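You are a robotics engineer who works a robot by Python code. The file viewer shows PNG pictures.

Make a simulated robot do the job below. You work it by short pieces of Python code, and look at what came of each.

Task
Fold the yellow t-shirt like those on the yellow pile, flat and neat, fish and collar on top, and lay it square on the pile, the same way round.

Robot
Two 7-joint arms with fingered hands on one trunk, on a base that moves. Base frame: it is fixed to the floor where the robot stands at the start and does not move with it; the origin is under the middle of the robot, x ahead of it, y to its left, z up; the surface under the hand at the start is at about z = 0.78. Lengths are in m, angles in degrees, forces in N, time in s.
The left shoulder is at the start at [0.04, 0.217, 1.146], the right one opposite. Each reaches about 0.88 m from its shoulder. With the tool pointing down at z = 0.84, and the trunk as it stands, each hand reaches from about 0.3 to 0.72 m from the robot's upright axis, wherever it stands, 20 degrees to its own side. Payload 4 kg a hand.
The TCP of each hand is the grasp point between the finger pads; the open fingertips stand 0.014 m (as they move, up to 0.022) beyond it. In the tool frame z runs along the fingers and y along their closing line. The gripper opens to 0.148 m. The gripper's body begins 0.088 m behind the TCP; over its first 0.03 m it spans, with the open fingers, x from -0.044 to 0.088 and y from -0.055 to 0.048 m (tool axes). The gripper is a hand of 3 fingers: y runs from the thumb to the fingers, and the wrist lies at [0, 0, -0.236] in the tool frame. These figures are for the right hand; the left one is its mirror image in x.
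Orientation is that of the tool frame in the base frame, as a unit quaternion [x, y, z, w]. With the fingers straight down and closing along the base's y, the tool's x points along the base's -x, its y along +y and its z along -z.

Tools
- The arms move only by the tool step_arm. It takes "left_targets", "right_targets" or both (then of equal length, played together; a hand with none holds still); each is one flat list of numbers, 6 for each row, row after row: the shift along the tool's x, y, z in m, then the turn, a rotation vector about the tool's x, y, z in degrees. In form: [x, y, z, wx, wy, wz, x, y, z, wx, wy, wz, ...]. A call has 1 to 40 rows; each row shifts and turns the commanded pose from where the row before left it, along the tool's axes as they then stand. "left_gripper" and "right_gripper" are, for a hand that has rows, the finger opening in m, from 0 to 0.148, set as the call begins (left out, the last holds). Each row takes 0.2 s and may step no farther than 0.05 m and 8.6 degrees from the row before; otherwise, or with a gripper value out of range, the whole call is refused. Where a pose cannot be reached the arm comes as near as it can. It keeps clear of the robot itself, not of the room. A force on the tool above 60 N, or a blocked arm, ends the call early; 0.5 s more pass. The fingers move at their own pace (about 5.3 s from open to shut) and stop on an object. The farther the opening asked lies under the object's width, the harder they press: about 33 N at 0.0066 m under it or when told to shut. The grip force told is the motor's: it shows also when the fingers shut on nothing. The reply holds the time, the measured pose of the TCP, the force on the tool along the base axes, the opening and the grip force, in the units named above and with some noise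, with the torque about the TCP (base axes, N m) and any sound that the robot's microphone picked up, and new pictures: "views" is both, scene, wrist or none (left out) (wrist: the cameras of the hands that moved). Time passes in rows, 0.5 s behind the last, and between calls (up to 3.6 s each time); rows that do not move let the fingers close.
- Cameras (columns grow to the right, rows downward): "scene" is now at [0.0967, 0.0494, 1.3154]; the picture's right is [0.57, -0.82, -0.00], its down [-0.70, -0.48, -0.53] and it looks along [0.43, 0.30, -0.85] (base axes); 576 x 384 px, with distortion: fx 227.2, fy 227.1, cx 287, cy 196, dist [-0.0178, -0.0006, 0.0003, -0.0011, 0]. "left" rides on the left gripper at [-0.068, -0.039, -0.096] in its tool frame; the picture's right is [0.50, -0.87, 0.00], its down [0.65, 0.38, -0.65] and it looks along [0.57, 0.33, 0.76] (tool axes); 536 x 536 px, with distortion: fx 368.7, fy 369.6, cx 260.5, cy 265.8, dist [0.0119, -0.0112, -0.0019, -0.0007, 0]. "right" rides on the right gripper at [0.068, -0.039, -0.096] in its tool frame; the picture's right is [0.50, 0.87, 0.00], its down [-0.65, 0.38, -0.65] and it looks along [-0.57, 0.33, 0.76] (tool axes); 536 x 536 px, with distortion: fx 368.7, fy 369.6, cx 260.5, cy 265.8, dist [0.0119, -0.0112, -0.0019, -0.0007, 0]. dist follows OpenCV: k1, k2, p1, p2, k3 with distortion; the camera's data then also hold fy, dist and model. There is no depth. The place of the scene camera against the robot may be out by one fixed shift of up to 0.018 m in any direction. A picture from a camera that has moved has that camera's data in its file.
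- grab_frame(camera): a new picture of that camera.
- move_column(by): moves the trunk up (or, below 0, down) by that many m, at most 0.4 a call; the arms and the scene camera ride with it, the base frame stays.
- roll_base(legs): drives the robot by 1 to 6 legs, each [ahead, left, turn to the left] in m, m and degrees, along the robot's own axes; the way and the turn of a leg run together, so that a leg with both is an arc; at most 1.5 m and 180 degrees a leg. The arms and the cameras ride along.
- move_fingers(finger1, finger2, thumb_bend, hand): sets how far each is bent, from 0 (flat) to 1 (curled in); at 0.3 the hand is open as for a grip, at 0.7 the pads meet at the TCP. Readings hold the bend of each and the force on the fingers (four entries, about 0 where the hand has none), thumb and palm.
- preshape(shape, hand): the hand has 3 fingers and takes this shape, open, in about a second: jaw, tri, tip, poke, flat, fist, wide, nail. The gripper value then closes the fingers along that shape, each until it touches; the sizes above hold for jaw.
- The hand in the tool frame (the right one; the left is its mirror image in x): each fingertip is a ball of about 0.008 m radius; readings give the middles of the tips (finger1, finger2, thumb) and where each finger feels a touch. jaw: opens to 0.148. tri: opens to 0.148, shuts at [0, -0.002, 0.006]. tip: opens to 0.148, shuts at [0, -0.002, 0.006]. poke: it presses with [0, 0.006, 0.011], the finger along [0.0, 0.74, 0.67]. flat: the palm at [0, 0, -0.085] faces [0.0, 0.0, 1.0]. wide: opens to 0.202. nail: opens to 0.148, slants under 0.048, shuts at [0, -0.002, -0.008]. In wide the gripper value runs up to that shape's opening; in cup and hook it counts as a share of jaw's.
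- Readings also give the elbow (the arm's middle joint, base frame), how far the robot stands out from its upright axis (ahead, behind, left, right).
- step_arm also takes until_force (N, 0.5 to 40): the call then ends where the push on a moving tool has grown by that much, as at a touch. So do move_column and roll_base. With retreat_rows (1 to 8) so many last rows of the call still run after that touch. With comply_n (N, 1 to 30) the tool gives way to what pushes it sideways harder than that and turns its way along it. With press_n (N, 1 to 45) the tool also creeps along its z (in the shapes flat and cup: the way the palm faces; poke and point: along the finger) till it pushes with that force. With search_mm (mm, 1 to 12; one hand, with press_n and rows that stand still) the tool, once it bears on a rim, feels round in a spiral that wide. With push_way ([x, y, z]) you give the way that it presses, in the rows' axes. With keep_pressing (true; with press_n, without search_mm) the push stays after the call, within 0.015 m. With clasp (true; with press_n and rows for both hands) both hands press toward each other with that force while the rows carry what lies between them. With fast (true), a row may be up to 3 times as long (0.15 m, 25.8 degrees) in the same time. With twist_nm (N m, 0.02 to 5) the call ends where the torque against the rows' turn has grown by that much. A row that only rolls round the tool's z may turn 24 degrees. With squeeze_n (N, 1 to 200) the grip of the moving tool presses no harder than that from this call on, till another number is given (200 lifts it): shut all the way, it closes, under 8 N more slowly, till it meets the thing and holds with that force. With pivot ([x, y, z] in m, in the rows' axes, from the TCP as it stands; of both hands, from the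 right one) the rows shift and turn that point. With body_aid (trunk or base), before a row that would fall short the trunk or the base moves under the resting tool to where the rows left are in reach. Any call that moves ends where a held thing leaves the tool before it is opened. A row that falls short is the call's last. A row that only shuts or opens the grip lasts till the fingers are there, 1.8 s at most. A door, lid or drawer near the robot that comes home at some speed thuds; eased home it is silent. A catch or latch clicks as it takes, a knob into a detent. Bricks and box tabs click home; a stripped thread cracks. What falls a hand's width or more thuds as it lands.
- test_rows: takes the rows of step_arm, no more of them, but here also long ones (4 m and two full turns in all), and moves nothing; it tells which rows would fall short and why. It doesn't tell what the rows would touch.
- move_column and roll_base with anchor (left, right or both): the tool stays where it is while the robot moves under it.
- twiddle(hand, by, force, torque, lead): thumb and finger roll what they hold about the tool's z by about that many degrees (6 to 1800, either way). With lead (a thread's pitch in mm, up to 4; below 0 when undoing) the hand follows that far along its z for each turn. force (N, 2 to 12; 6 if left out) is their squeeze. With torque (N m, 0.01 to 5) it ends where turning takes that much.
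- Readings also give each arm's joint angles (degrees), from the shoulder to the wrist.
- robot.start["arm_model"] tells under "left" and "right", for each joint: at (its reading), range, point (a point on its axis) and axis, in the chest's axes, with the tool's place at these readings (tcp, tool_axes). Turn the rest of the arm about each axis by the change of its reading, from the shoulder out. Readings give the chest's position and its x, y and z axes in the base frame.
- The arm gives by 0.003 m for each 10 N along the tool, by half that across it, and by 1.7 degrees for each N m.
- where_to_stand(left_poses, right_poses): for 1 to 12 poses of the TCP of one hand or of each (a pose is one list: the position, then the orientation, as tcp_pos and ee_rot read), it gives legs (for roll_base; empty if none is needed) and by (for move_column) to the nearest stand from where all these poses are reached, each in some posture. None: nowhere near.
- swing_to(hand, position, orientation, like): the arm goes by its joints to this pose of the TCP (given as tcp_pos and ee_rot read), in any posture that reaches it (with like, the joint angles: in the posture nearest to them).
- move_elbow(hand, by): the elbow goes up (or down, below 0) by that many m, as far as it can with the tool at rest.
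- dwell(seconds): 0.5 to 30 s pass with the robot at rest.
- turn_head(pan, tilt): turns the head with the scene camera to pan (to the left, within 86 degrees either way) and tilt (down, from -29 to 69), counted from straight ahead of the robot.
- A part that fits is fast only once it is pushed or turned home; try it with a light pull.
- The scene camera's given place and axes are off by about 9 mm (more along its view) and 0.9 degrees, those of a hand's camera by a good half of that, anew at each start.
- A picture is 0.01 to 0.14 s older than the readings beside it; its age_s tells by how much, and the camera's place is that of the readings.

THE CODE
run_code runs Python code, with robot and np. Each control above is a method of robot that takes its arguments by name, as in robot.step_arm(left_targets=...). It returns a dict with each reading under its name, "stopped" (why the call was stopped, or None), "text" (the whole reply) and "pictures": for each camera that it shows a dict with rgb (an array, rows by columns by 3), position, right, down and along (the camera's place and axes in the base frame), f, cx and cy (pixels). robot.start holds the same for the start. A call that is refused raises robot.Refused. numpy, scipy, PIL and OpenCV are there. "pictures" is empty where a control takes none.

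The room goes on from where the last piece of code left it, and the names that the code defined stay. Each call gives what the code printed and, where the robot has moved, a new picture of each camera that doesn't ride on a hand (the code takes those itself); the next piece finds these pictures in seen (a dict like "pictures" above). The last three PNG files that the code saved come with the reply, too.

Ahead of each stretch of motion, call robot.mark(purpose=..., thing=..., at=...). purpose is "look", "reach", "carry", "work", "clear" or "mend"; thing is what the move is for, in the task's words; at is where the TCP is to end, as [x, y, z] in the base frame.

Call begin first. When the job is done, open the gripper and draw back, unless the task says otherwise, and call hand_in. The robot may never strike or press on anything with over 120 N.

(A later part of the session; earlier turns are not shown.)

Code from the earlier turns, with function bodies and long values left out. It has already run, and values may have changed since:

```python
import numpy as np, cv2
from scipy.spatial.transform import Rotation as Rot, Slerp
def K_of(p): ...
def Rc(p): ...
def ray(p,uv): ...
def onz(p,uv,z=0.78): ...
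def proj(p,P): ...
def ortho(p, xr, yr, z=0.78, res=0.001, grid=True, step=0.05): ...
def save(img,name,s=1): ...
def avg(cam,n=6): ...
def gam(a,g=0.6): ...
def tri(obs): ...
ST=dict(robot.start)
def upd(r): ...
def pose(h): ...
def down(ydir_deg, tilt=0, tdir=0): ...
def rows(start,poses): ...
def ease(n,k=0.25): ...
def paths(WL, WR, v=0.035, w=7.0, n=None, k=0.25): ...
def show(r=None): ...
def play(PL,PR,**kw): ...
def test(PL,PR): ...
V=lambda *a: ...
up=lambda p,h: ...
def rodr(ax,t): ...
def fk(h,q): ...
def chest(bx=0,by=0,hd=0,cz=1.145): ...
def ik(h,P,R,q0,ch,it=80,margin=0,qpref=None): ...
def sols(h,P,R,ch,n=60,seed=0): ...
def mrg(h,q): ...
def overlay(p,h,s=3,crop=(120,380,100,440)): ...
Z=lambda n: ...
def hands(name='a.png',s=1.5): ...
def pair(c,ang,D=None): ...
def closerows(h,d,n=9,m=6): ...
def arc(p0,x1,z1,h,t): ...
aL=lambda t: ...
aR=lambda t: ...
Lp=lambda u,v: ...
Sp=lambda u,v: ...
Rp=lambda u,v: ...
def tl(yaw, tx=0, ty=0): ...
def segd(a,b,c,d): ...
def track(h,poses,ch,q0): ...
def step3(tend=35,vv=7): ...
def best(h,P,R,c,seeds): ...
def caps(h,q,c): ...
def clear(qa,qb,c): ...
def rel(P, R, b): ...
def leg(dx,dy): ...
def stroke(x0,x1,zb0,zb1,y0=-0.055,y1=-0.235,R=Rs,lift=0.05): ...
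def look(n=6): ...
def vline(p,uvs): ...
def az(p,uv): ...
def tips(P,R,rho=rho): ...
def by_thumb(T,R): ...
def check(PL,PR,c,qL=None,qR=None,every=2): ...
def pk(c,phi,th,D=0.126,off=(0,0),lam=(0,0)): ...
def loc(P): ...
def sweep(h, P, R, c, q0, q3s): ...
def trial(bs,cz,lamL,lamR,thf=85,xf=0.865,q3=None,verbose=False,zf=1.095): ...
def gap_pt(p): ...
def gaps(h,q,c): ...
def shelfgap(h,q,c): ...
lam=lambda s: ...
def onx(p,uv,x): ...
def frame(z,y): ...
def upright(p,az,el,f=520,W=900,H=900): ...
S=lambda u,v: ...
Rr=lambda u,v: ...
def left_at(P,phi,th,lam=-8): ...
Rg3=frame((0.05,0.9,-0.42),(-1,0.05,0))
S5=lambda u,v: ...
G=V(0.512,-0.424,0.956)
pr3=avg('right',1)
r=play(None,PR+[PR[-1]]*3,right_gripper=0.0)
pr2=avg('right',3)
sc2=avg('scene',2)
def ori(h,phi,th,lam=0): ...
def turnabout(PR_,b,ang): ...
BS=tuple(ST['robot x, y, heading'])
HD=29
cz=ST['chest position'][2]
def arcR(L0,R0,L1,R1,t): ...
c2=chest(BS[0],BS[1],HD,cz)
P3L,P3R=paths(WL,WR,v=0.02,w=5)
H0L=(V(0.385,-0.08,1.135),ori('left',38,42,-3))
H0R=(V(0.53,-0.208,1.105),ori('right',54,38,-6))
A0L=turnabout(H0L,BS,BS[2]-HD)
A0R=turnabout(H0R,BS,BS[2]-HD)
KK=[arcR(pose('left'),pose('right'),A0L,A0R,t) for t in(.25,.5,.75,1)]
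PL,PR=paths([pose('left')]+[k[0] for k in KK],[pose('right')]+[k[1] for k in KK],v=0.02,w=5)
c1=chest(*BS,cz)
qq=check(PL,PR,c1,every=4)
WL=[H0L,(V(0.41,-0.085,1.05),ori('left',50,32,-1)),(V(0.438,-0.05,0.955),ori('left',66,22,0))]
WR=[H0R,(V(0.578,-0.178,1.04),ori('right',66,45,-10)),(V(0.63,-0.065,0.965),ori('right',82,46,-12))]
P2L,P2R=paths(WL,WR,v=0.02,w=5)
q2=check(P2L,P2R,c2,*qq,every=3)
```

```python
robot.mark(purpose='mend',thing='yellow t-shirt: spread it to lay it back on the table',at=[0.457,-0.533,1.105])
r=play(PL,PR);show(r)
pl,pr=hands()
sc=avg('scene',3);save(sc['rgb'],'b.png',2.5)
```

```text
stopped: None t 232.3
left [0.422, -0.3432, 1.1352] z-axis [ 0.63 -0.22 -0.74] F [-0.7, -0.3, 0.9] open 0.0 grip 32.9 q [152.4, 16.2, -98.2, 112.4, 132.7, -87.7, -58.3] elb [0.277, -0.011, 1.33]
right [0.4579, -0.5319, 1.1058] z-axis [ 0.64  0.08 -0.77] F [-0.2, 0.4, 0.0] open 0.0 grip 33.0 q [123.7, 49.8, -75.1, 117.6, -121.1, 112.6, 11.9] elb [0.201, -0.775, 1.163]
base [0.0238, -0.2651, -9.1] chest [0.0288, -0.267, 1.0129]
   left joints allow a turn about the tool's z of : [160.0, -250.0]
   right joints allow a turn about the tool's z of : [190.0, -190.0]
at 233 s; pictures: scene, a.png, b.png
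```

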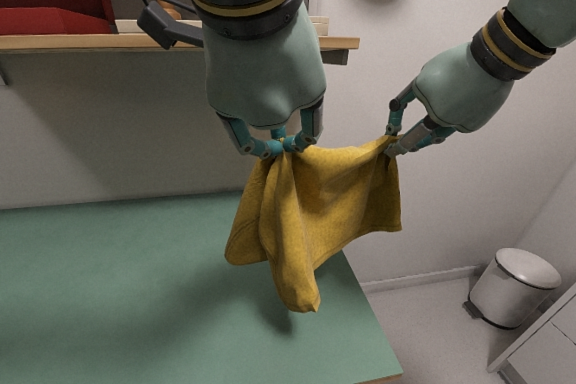

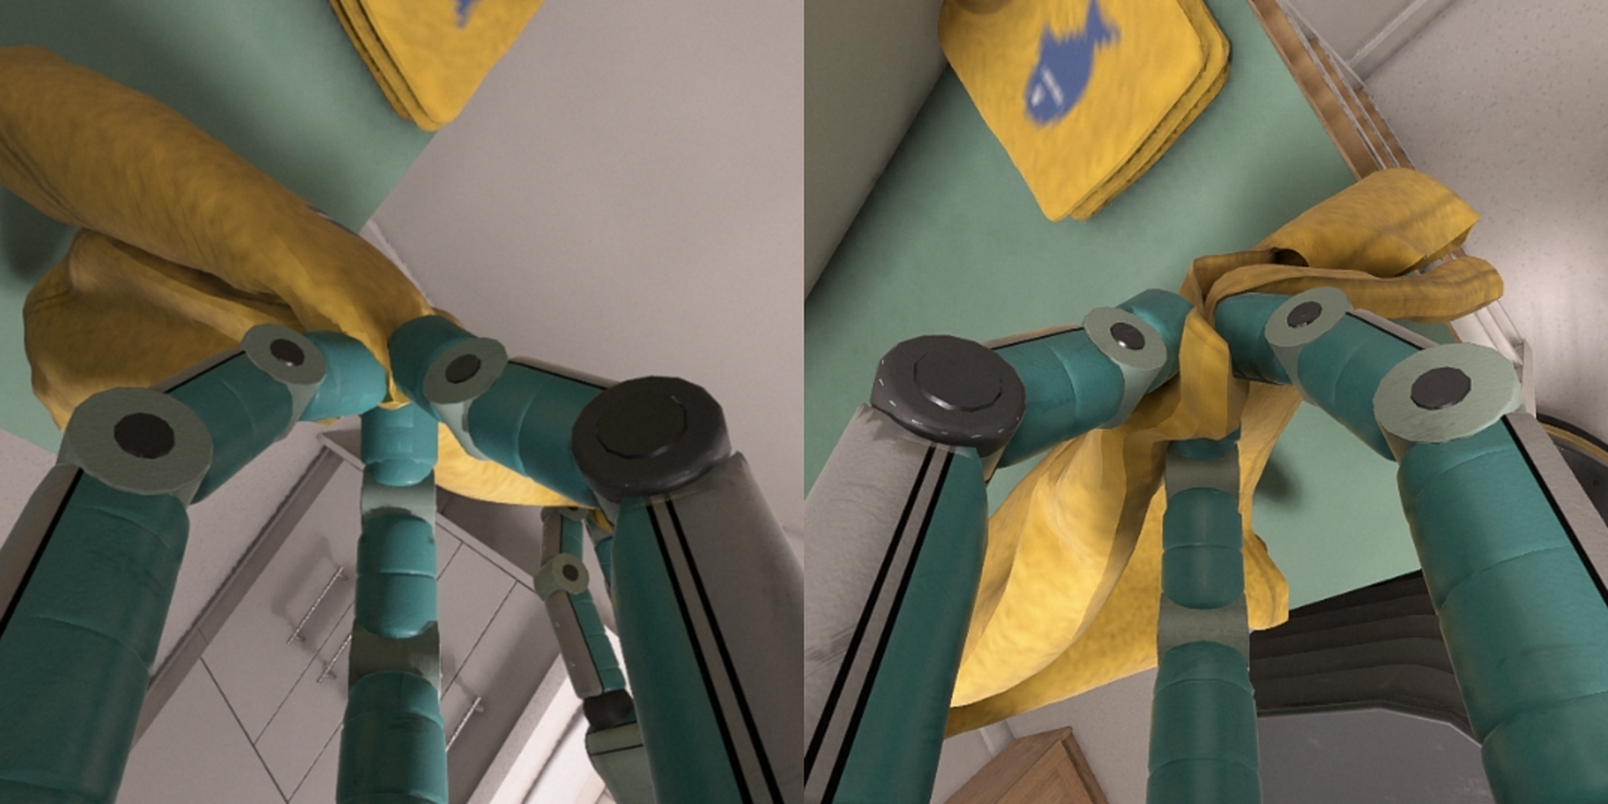

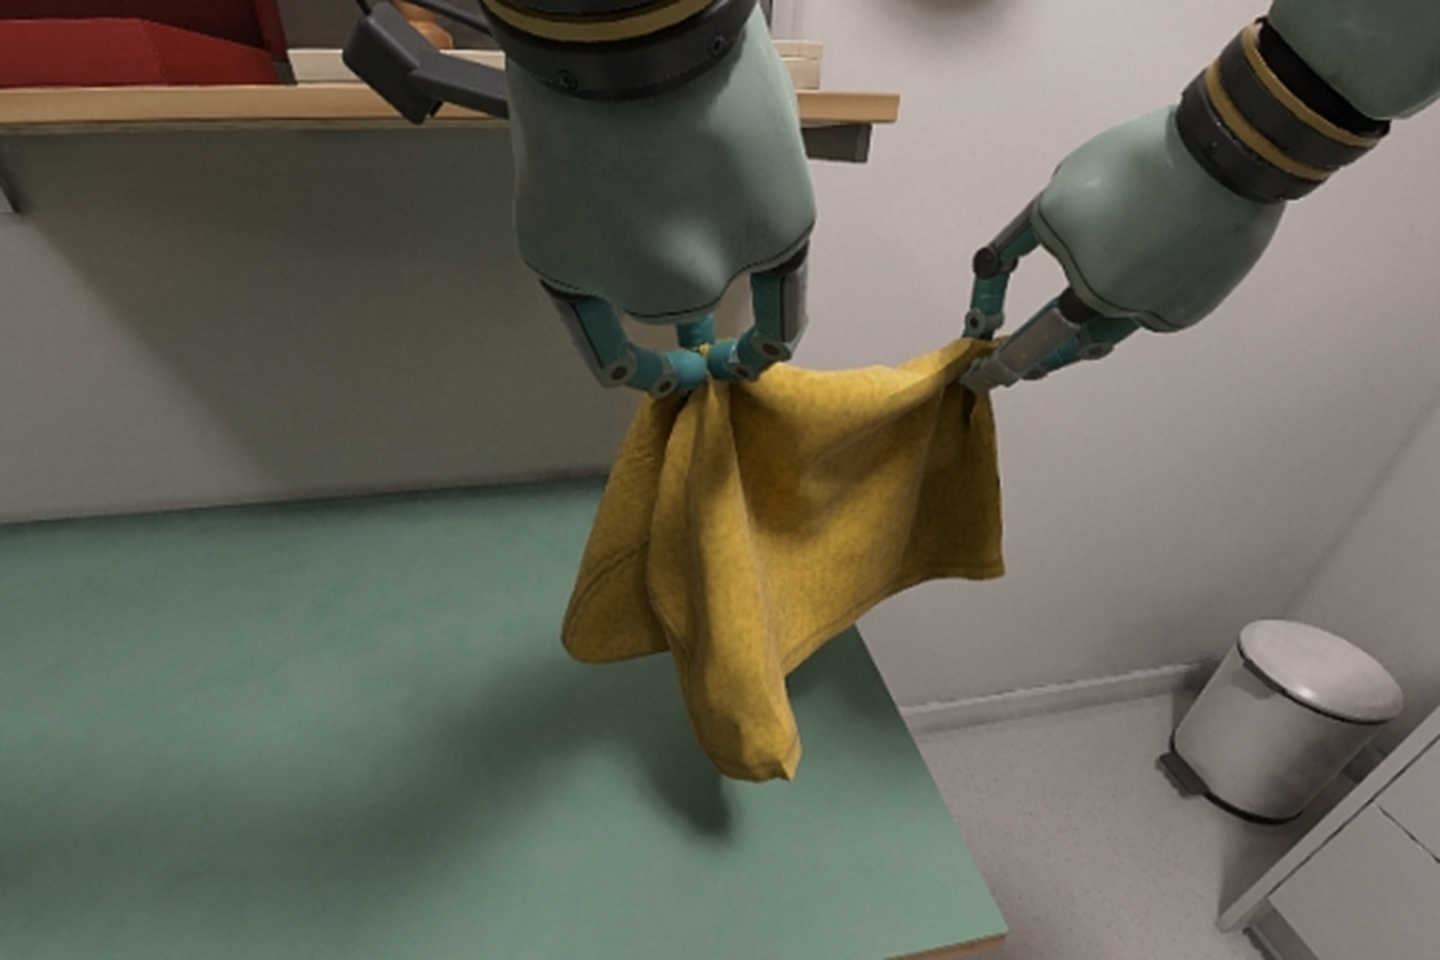

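```python
robot.mark(purpose='mend',thing='yellow t-shirt: lay it fish down on the table',at=[0.65,0.075,0.825])
r=upd(robot.roll_base(legs=[[0,0,HD-ST['robot x, y, heading'][2]]]));show(r)
r=upd(robot.turn_head(pan=-20,tilt=44))
c2=chest(*ST['robot x, y, heading'],ST['chest position'][2])
WL=[pose('left'),(V(0.405,-0.08,1.05),ori('left',50,32,-1)),(V(0.433,-0.05,0.965),ori('left',66,22,0))]
WR=[pose('right'),(V(0.583,-0.178,1.035),ori('right',66,45,-10)),(V(0.638,-0.07,0.975),ori('right',82,46,-12))]
PL,PR=paths(WL,WR,v=0.02,w=5);q2=check(PL,PR,c2,every=3);test(PL,PR)
sc=avg('scene',3);save(sc['rgb'],'b.png',2.5)
pl,pr=hands()
```

```text
stopped: None t 234.7
left [0.3821, -0.0756, 1.1353] z-axis [ 0.63  0.23 -0.74] F [-0.2, -0.9, 0.6] open 0.0 grip 33.5 q [152.4, 16.2, -98.1, 112.4, 132.7, -87.7, -58.3] elb [0.06, 0.091, 1.33]
right [0.5286, -0.2001, 1.1057] z-axis [ 0.45  0.46 -0.77] F [0.2, 0.8, 0.9] open 0.0 grip 32.9 q [123.8, 49.9, -75.1, 117.8, -121.1, 112.7, 12.0] elb [0.482, -0.551, 1.163]
base [0.0255, -0.2627, 30.2] chest [0.0288, -0.2641, 1.013]
0 [ 0.459 -0.139  1.113] e 0.000 0.000 shelf 0.263 0.063 arm 0.098 [152  15 -99 113 132 -87 -57] [ 122   51  -75  119 -121  111   12]
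3 [ 0.479 -0.135  1.071] e 0.000 0.000 shelf 0.260 0.049 arm 0.103 [ 148   12 -102  114  130  -83  -51] [ 113   55  -74  122 -124  100   11]
6 [ 0.502 -0.124  1.028] e 0.000 0.000 shelf 0.263 0.062 arm 0.105 [ 144    9 -106  113  129  -80  -44] [ 104   56  -74  120 -126   88    8]
9 [ 0.521 -0.096  0.994] e 0.000 0.000 shelf 0.266 0.069 arm 0.104 [ 140    8 -110  112  126  -77  -38] [  98   52  -75  112 -125   79    1]
12 [ 0.534 -0.065  0.973] e 0.000 0.000 shelf 0.252 0.060 arm 0.101 [ 137    8 -113  110  126  -75  -36] [  95   46  -75  104 -123   74   -5]
13 [ 0.536 -0.06   0.97 ] e 0.000 0.000 shelf 0.250 0.059 arm 0.101 [ 137    8 -113  110  125  -75  -36] [  95   45  -75  102 -122   73   -6]
every row is in reach
at 237 s; pictures: scene, b.png, a.png
```

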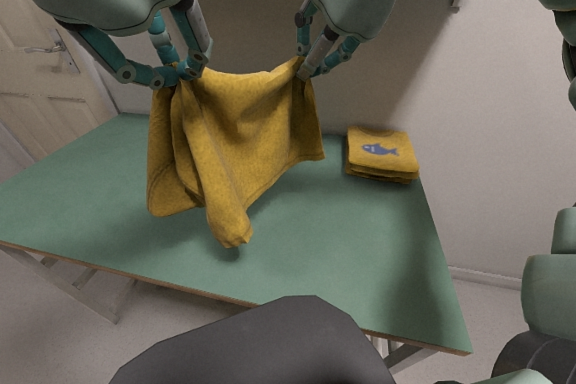

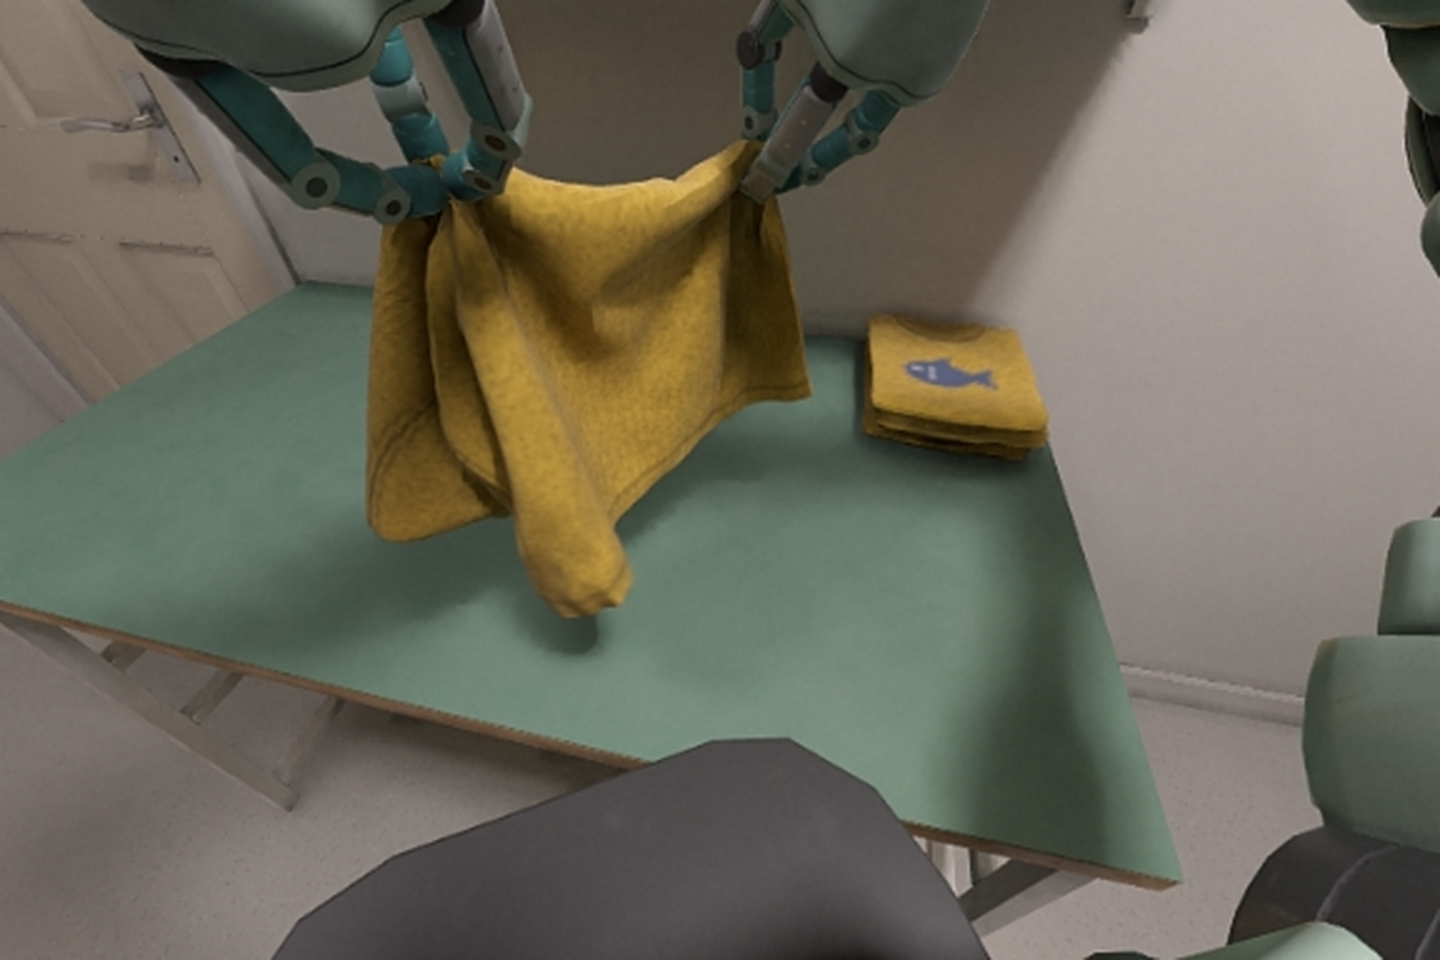

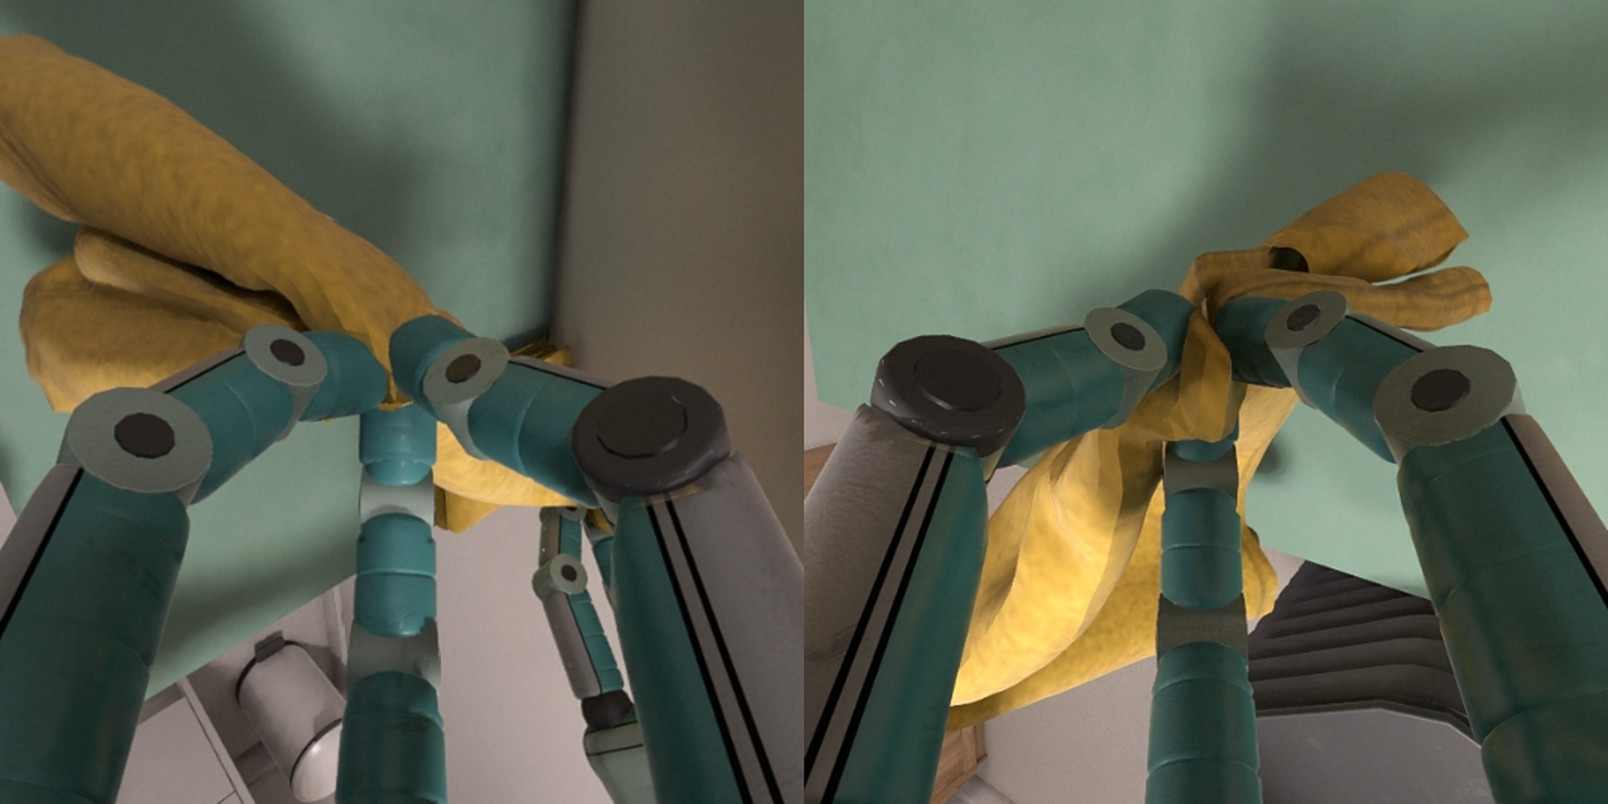

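```python
WL=[pose('left'),(V(0.39,-0.155,1.105),ori('left',42,40,-3)),(V(0.418,-0.168,1.015),ori('left',52,30,-1)),(V(0.438,-0.115,0.965),ori('left',64,22,0))]
WR=[pose('right'),(V(0.558,-0.272,1.095),ori('right',56,43,-8)),(V(0.612,-0.228,1.04),ori('right',66,47,-10)),(V(0.643,-0.125,0.995),ori('right',78,48,-12))]
PL,PR=paths(WL,WR,v=0.02,w=5);print(len(PL));q2=check(PL,PR,c2,every=2);test(PL,PR)
print([round(np.linalg.norm(a[0]-b[0]),3) for a,b in zip(PL,PR)])
```

```text
18
0 [ 0.457 -0.147  1.12 ] e 0.000 0.000 shelf 0.263 0.066 arm 0.098 [152  15 -98 112 133 -87 -57] [ 123   52  -75  119 -121  112   11]
2 [ 0.461 -0.177  1.116] e 0.000 0.000 shelf 0.261 0.061 arm 0.102 [154  10 -98 110 135 -87 -54] [ 123   57  -74  121 -120  112    9]
4 [ 0.469 -0.208  1.106] e 0.000 0.000 shelf 0.257 0.050 arm 0.104 [155   4 -98 109 135 -85 -50] [ 122   63  -74  123 -120  109    6]
6 [ 0.482 -0.214  1.087] e 0.000 0.000 shelf 0.255 0.034 arm 0.105 [153   1 -99 108 135 -83 -47] [ 118   66  -73  123 -120  103    4]
8 [ 0.502 -0.207  1.051] e 0.000 0.000 shelf 0.257 0.030 arm 0.102 [ 150   -2 -102  108  132  -79  -42] [ 111   66  -73  121 -121   94    3]
10 [ 0.518 -0.195  1.023] e 0.000 0.000 shelf 0.261 0.047 arm 0.099 [ 146   -4 -105  107  131  -76  -38] [ 106   65  -74  119 -121   85    2]
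12 [ 0.528 -0.175  1.003] e 0.000 0.000 shelf 0.260 0.058 arm 0.098 [ 144   -5 -107  107  130  -74  -36] [ 102   62  -75  115 -121   80    0]
14 [ 0.536 -0.147  0.988] e 0.000 0.000 shelf 0.251 0.052 arm 0.098 [ 141   -3 -110  107  129  -73  -34] [  99   57  -75  112 -121   76   -2]
16 [ 0.54  -0.126  0.982] e 0.000 0.000 shelf 0.245 0.052 arm 0.097 [ 140   -1 -111  107  129  -72  -34] [  98   54  -76  109 -121   74   -3]
17 [ 0.54 -0.12  0.98] e 0.000 0.000 shelf 0.243 0.052 arm 0.096 [ 139   -1 -112  107  129  -72  -34] [  97   53  -76  108 -121   73   -3]
every row is in reach
[np.float64(0.196), np.float64(0.198), np.float64(0.2), np.float64(0.202), np.float64(0.204), np.float64(0.205), np.float64(0.206), np.float64(0.205), np.float64(0.205), np.float64(0.205), np.float64(0.205), np.float64(0.205), np.float64(0.206), np.float64(0.207), np.float64(0.208), np.float64(0.208), np.float64(0.208), np.float64(0.207)]
at 237 s; pictures: scene
```

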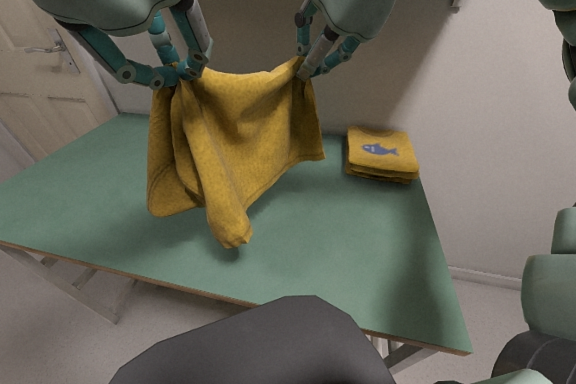

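```python
def keepD(PL,PR,D): 
    out=[]
    for a,b in zip(PL,PR):
        d=b[0]-a[0];n=np.linalg.norm(d);out.append((a[0]+d*min(1,D/n),b[1]))
    return out
PR=keepD(PL,PR,0.2)
r=play(PL,PR);show(r)
sc=avg('scene',3);save(sc['rgb'],'b.png',2.5)
pl,pr=hands()
```

```text
stopped: None t 241.5
left [0.438, -0.1151, 0.9651] z-axis [ 0.4   0.18 -0.9 ] F [-0.2, -1.0, 0.3] open 0.0 grip 33.5 q [139.6, 0.1, -111.2, 107.5, 128.1, -72.5, -34.0] elb [0.176, 0.042, 1.285]
right [0.6355, -0.1248, 0.9941] z-axis [ 0.36  0.68 -0.64] F [0.2, 0.9, 0.6] open 0.0 grip 33.4 q [98.3, 53.1, -75.6, 109.7, -122.0, 74.0, -1.6] elb [0.514, -0.548, 1.056]
base [0.0255, -0.2627, 30.2] chest [0.03, -0.2647, 1.0131]
   left joints allow a turn about the tool's z of : [190.0, -250.0]
   right joints allow a turn about the tool's z of : [210.0, -180.0]
at 242 s; pictures: scene, b.png, a.png
```

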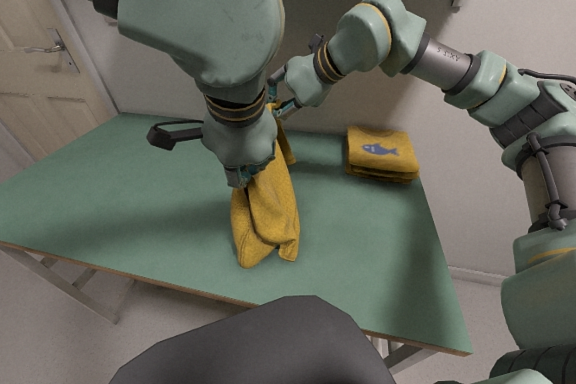

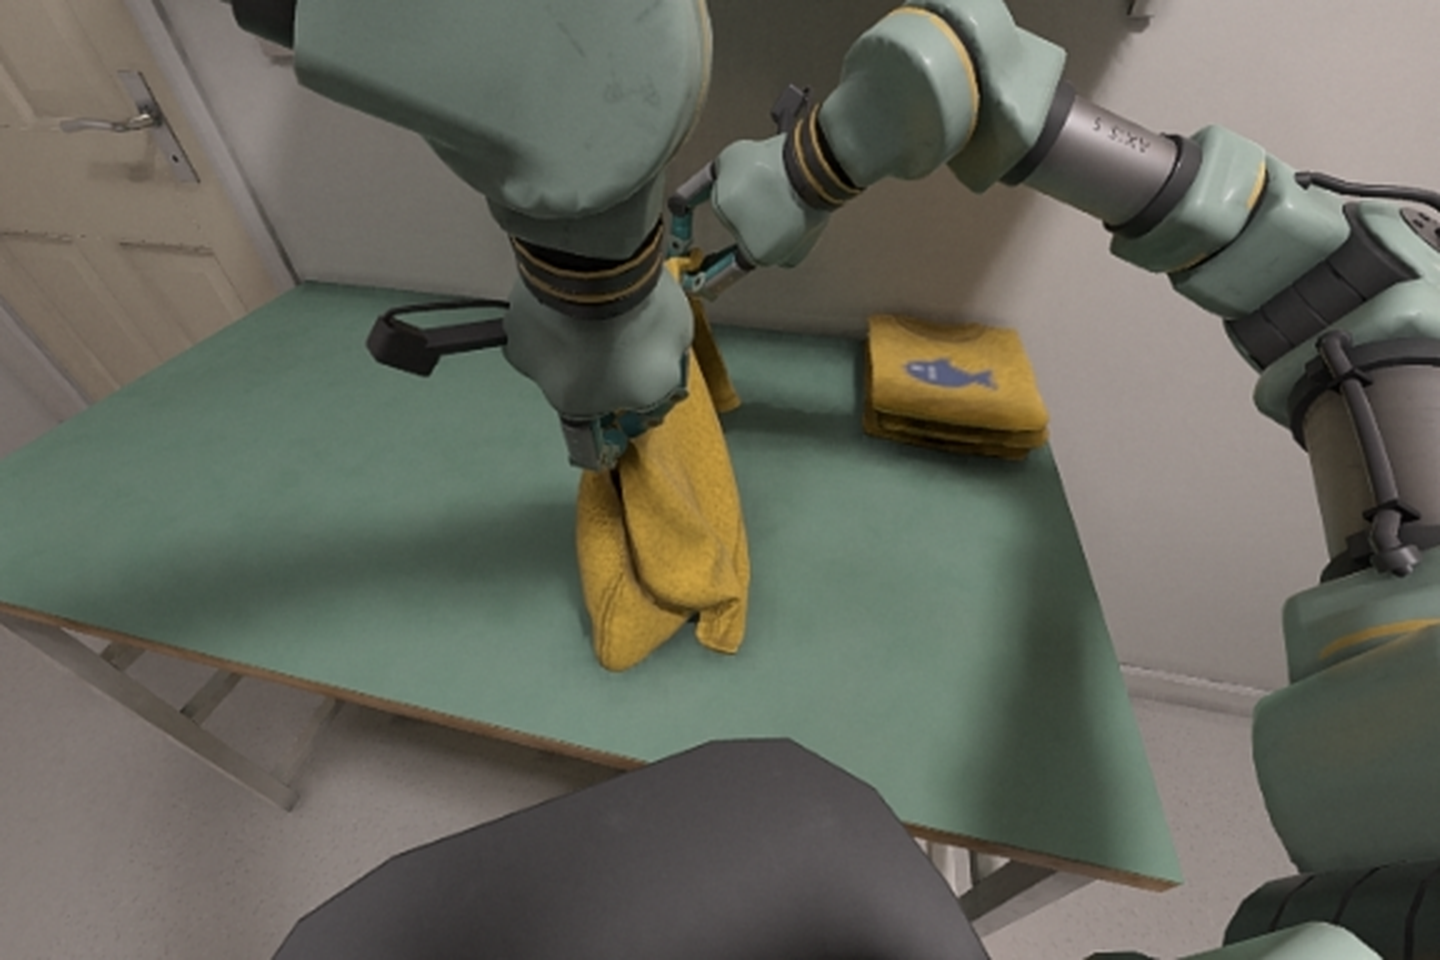

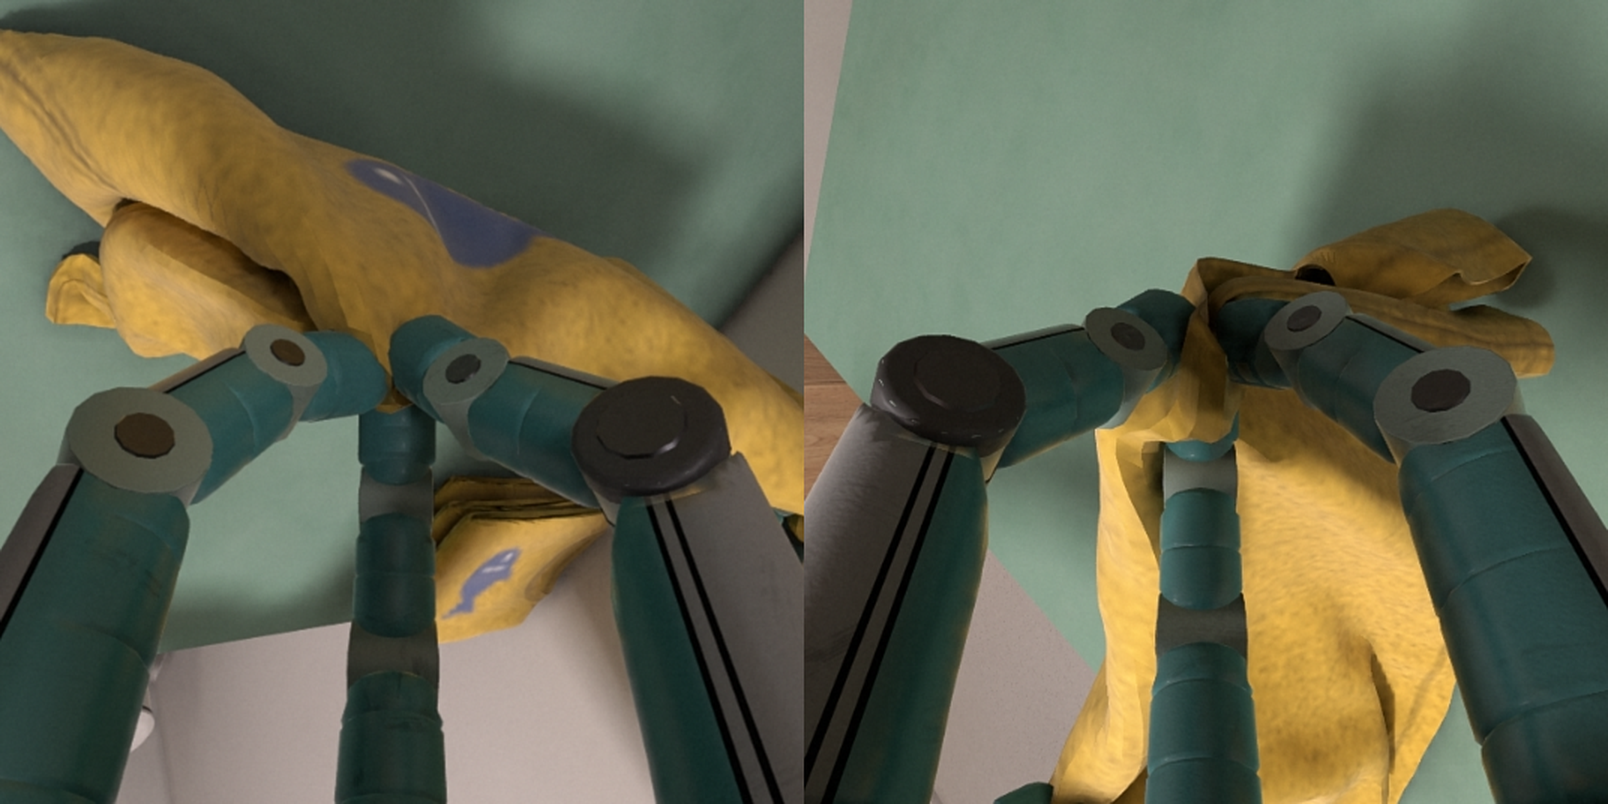

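```python
r=upd(robot.roll_base(legs=[leg(0.006,0.115)]));show(r)
c2=chest(*ST['robot x, y, heading'],ST['chest position'][2])
sc=avg('scene',3);save(sc['rgb'],'b.png',2.5)
pl,pr=hands()
```

```text
stopped: None t 244.3
left [0.4432, 0.0003, 0.9653] z-axis [ 0.39  0.18 -0.9 ] F [-0.3, -0.3, 0.5] open 0.0 grip 32.6 q [139.6, -0.1, -111.2, 107.2, 128.6, -72.7, -34.2] elb [0.182, 0.157, 1.285]
right [0.6408, -0.0095, 0.9942] z-axis [ 0.36  0.68 -0.64] F [0.1, 0.7, 0.8] open 0.0 grip 32.7 q [98.2, 53.2, -75.6, 109.8, -121.9, 74.0, -1.6] elb [0.519, -0.432, 1.056]
base [0.0305, -0.1488, 30.2] chest [0.0352, -0.1489, 1.0132]
at 245 s; pictures: scene, b.png, a.png
```

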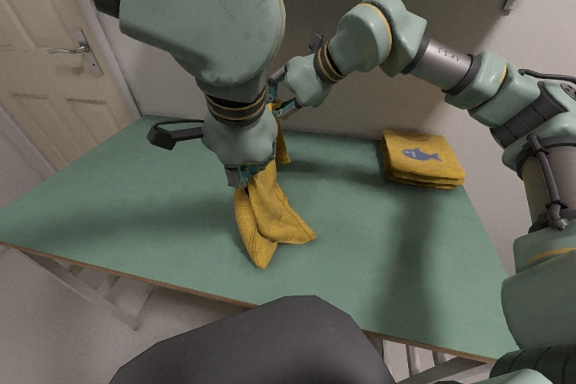

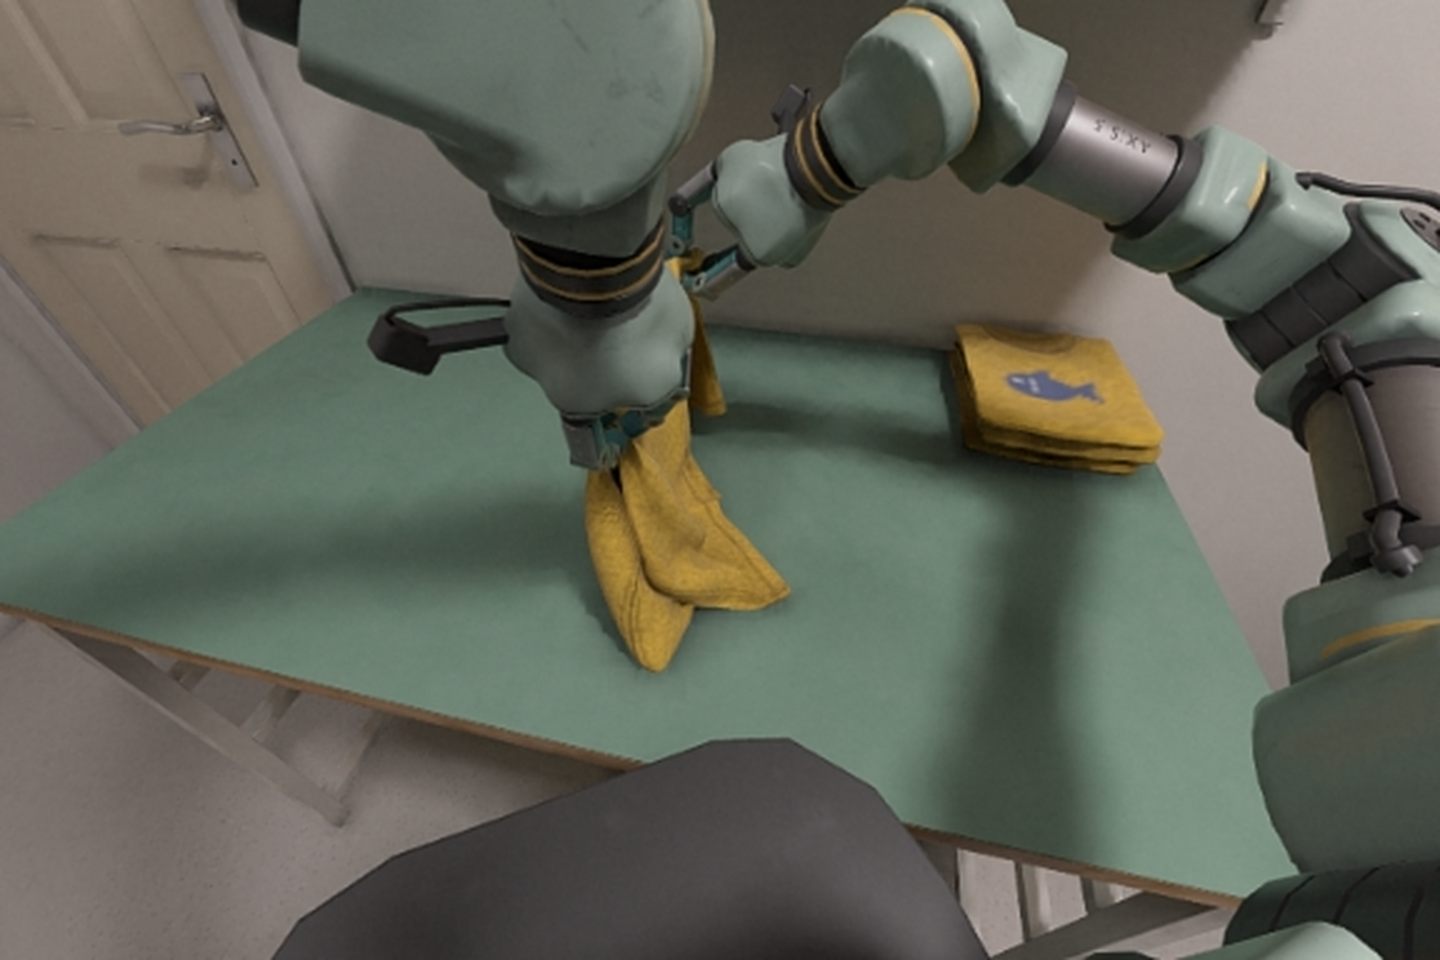

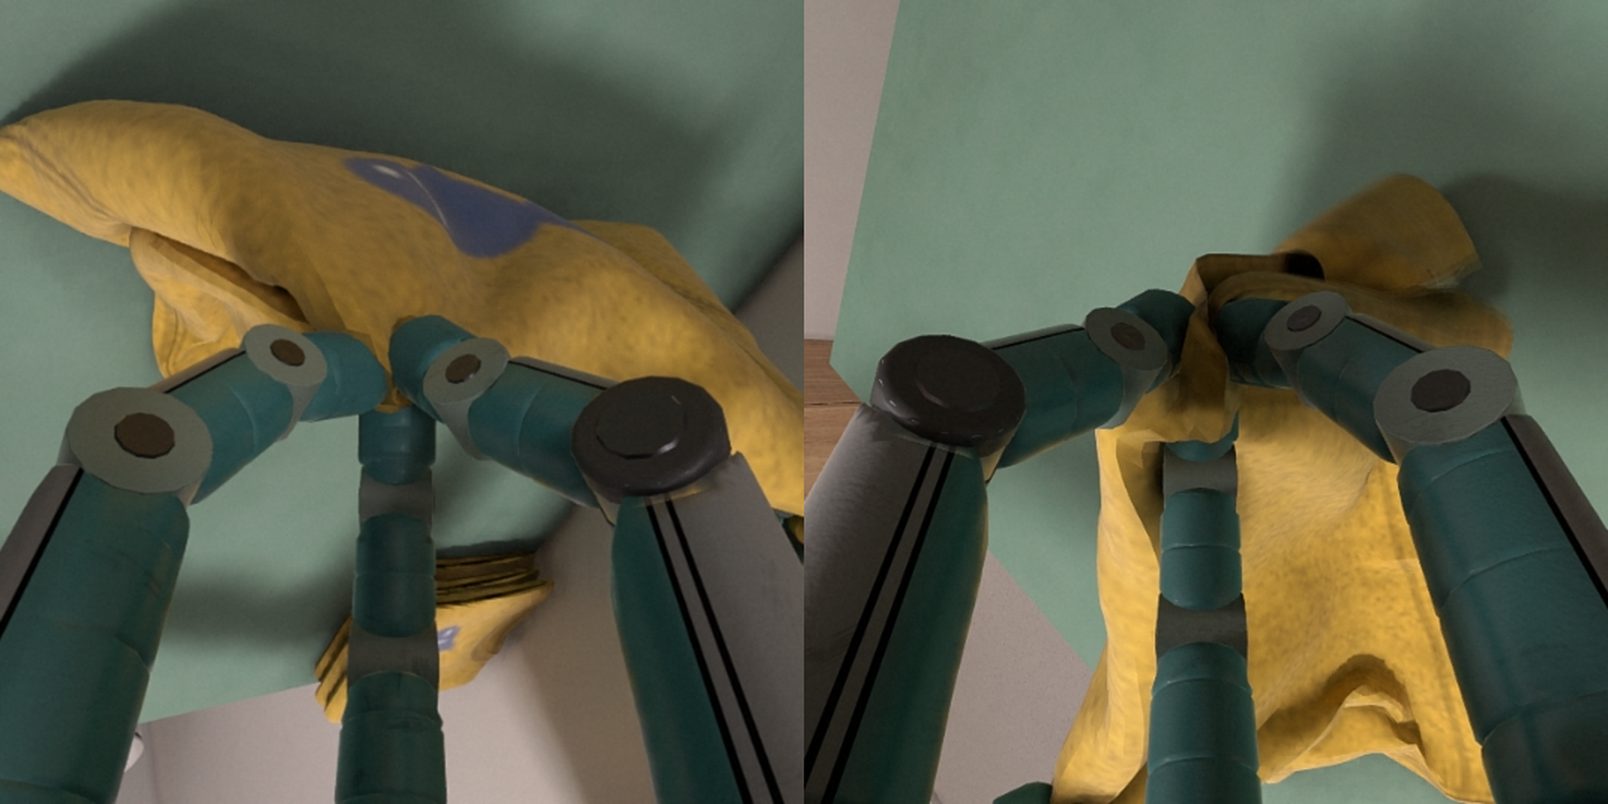

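```python
WL=[pose('left'),(V(0.455,0.085,0.895),ori('left',74,12,0)),(V(0.468,0.17,0.828),ori('left',82,4,0))]
WR=[pose('right'),(V(0.653,0.09,0.905),ori('right',84,42,-10)),(V(0.666,0.195,0.828),ori('right',88,36,-10))]
PL,PR=paths(WL,WR,v=0.02,w=5);PR=keepD(PL,PR,0.2);print(len(PL));q2=check(PL,PR,c2,every=3);test(PL,PR)
r=play(PL,PR);show(r)
sc=avg('scene',4);save(sc['rgb'][60:300,100:400],'b.png',4.5)
pl,pr=hands()
```

```text
17
0 [ 0.543 -0.     0.976] e 0.000 0.000 shelf 0.244 0.060 arm 0.089 [ 138    0 -112  107  128  -72  -34] [  97   53  -76  109 -122   73   -2]
3 [0.546 0.027 0.952] e 0.000 0.000 shelf 0.240 0.069 arm 0.089 [ 135    3 -114  108  126  -70  -34] [  95   48  -77  105 -122   71   -4]
6 [0.551 0.066 0.918] e 0.000 0.000 shelf 0.237 0.086 arm 0.089 [ 131    7 -117  108  123  -68  -34] [  92   42  -79   97 -121   69   -8]
9 [0.557 0.107 0.885] e 0.000 0.000 shelf 0.238 0.107 arm 0.089 [ 126   12 -120  107  120  -66  -35] [  90   34  -81   88 -120   67  -12]
12 [0.562 0.148 0.853] e 0.000 0.000 shelf 0.244 0.130 arm 0.088 [ 121   17 -122  104  118  -64  -38] [  88   26  -83   77 -119   65  -18]
15 [0.566 0.178 0.831] e 0.000 0.000 shelf 0.250 0.146 arm 0.088 [ 118   19 -122  102  117  -62  -40] [  87   19  -84   66 -117   65  -23]
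16 [0.567 0.182 0.828] e 0.000 0.000 shelf 0.251 0.149 arm 0.087 [ 117   20 -122  101  117  -62  -41] [  87   18  -84   64 -116   65  -25]
every row is in reach
stopped: None t 251.5
left [0.4681, 0.1711, 0.8279] z-axis [ 0.27  0.   -0.96] F [0.2, -0.6, 1.0] open 0.0 grip 32.8 q [117.6, 20.0, -122.2, 101.6, 117.2, -62.6, -40.5] elb [0.181, 0.307, 1.164]
right [0.6663, 0.1957, 0.8273] z-axis [ 0.2   0.59 -0.78] F [-0.5, -0.2, 0.0] open 0.0 grip 33.0 q [86.8, 18.4, -83.2, 65.9, -117.5, 64.9, -23.3] elb [0.526, -0.211, 0.998]
base [0.0305, -0.1488, 30.2] chest [0.0355, -0.1463, 1.0141]
   left joints allow a turn about the tool's z of : [140.0, -230.0]
   right joints allow a turn about the tool's z of : [220.0, -150.0]
at 252 s; pictures: scene, b.png, a.png
```

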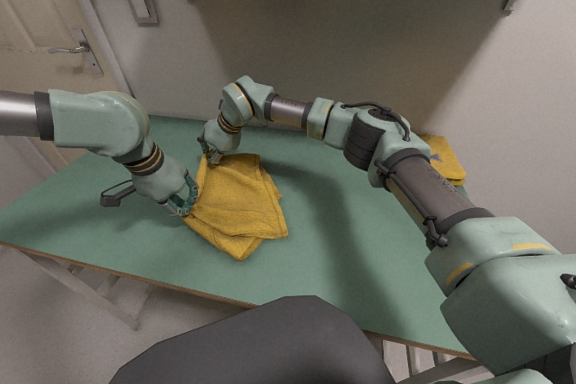

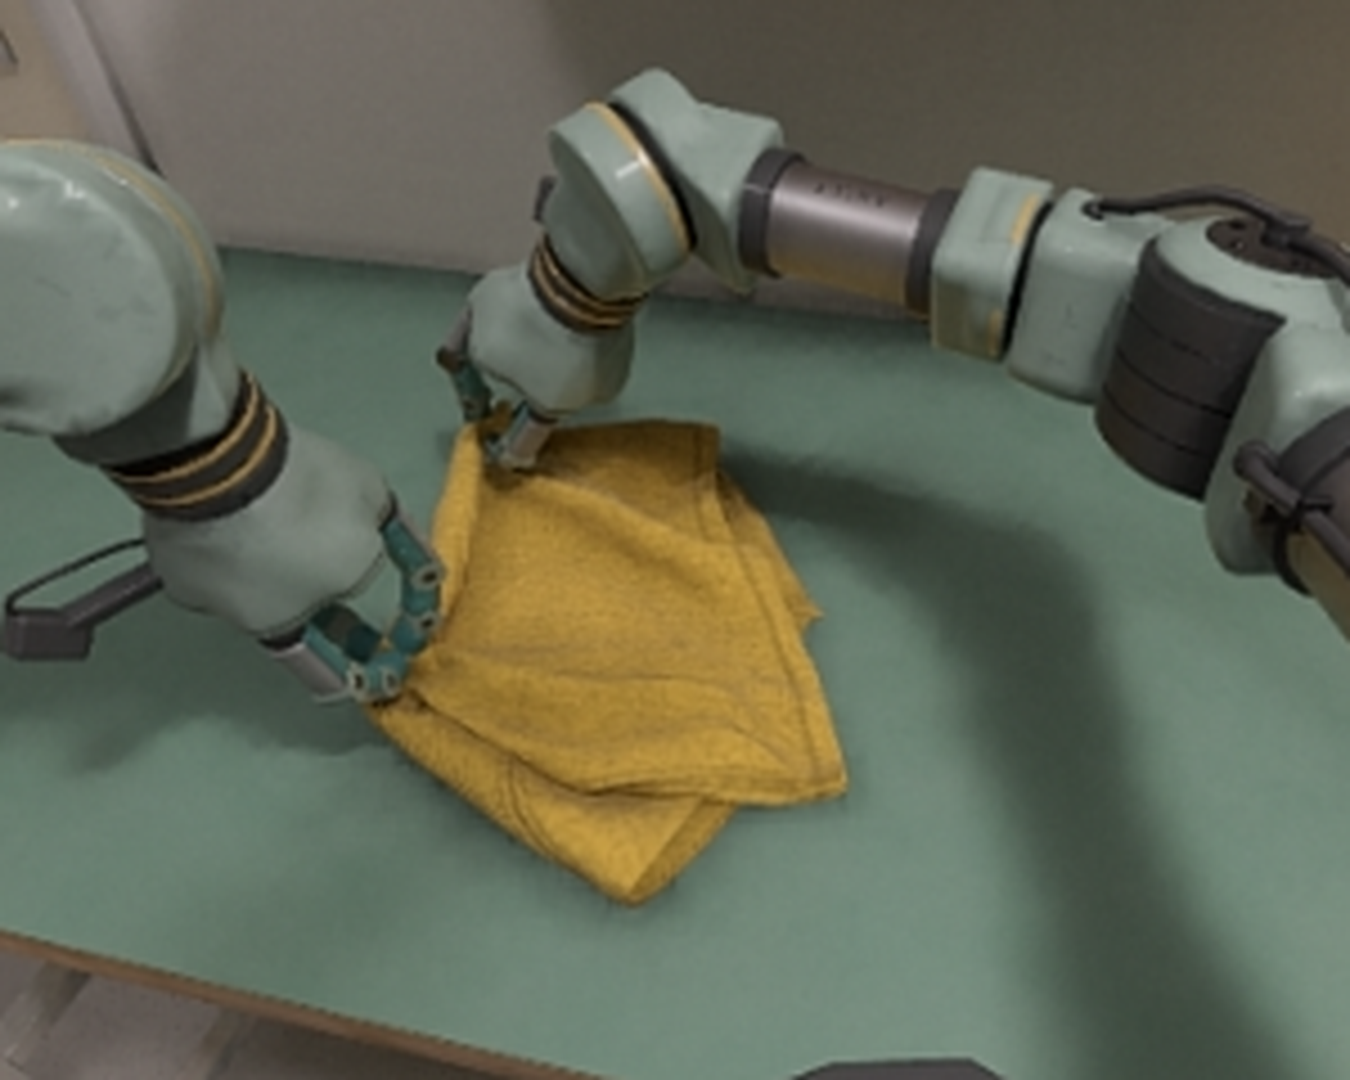

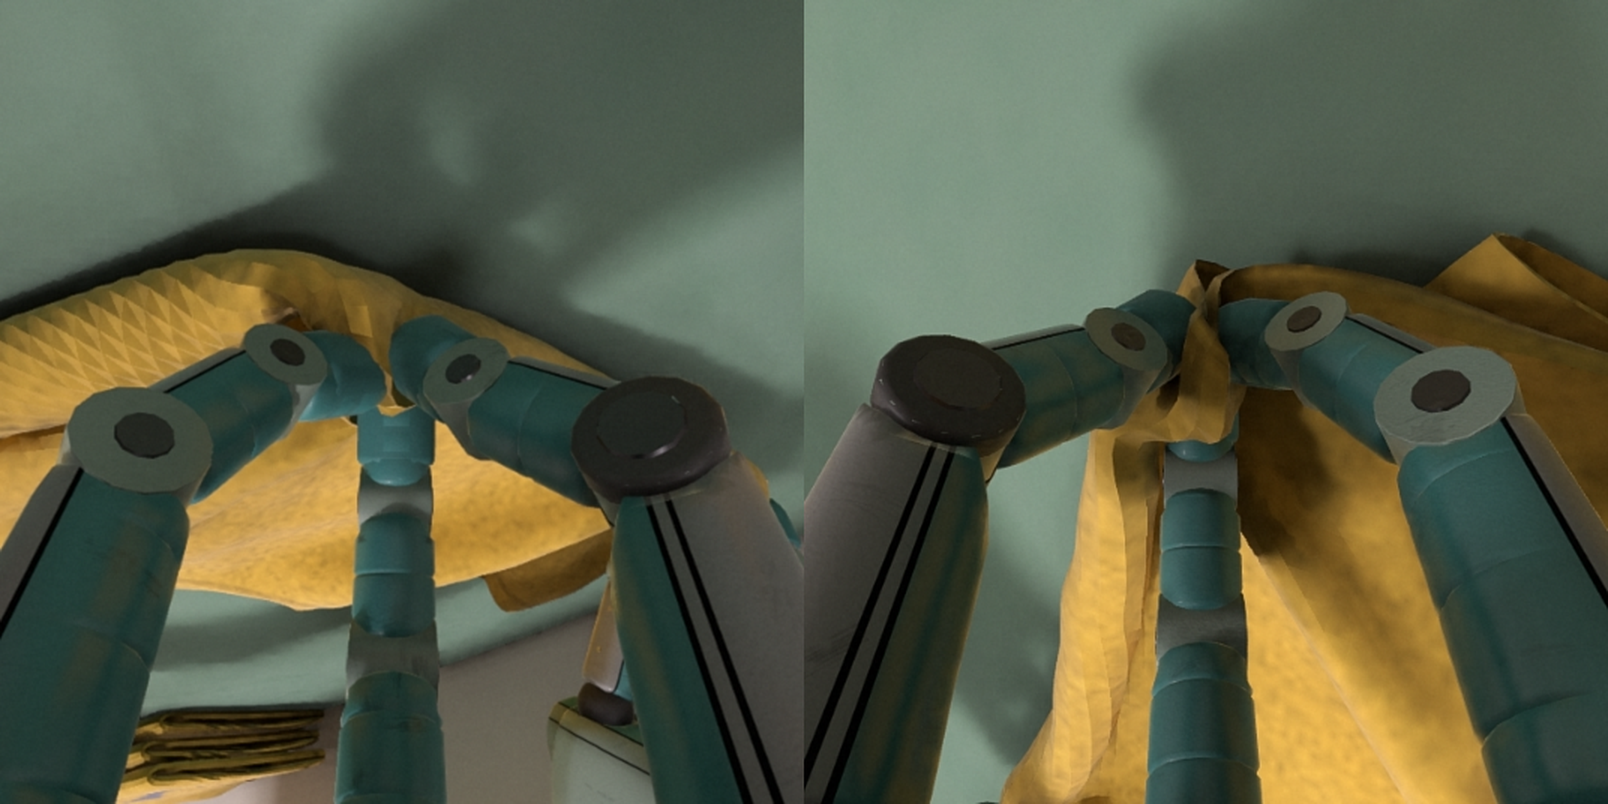

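```python
robot.mark(purpose='clear',thing='yellow t-shirt: let go on the table',at=[0.666,0.2,0.95])
pL,RL=pose('left');pR,RR=pose('right')
f=[0.4,0.8,1,1,1,1,1,1,1]
r=play([(pL+V(0,0.006,-0.008)*k,RL) for k in f],[(pR+V(0,0.008,-0.008)*k,RR) for k in f],left_gripper=0.045,right_gripper=0.045);show(r)
c3=chest(*ST['robot x, y, heading'],ST['chest position'][2]+0.10)
print(gaps('right',ST['right_joint angles'],c3))
pl,pr=hands()
```

```text
stopped: None t 253.4
left [0.4679, 0.1769, 0.8192] z-axis [ 0.28  0.   -0.96] F [0.0, -0.4, 0.8] open 0.0464 grip 0.0 q [116.5, 20.6, -122.5, 101.5, 115.9, -62.1, -40.8] elb [0.18, 0.311, 1.157]
right [0.6668, 0.2035, 0.8198] z-axis [ 0.2   0.59 -0.78] F [-0.5, 0.5, -0.1] open 0.0461 grip 0.0 q [86.1, 16.9, -83.2, 63.7, -117.4, 64.1, -24.0] elb [0.523, -0.202, 0.994]
base [0.0305, -0.1488, 30.2] chest [0.0354, -0.1462, 1.0141]
   left_mean force : [0.16, -0.49, 0.86]
   right_mean force : [-0.18, 0.13, 0.11]
   left joints allow a turn about the tool's z of : [140.0, -230.0]
   right joints allow a turn about the tool's z of : [220.0, -150.0]
[np.float64(0.1236517209740205), np.float64(0.09292167356076805), np.float64(0.08138126064334082), np.float64(0.05625117552756821), np.float64(0.08938126064334082), np.float64(0.1571634368739886), np.float64(0.14473137846336706)]
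at 253 s; pictures: scene, a.png
```

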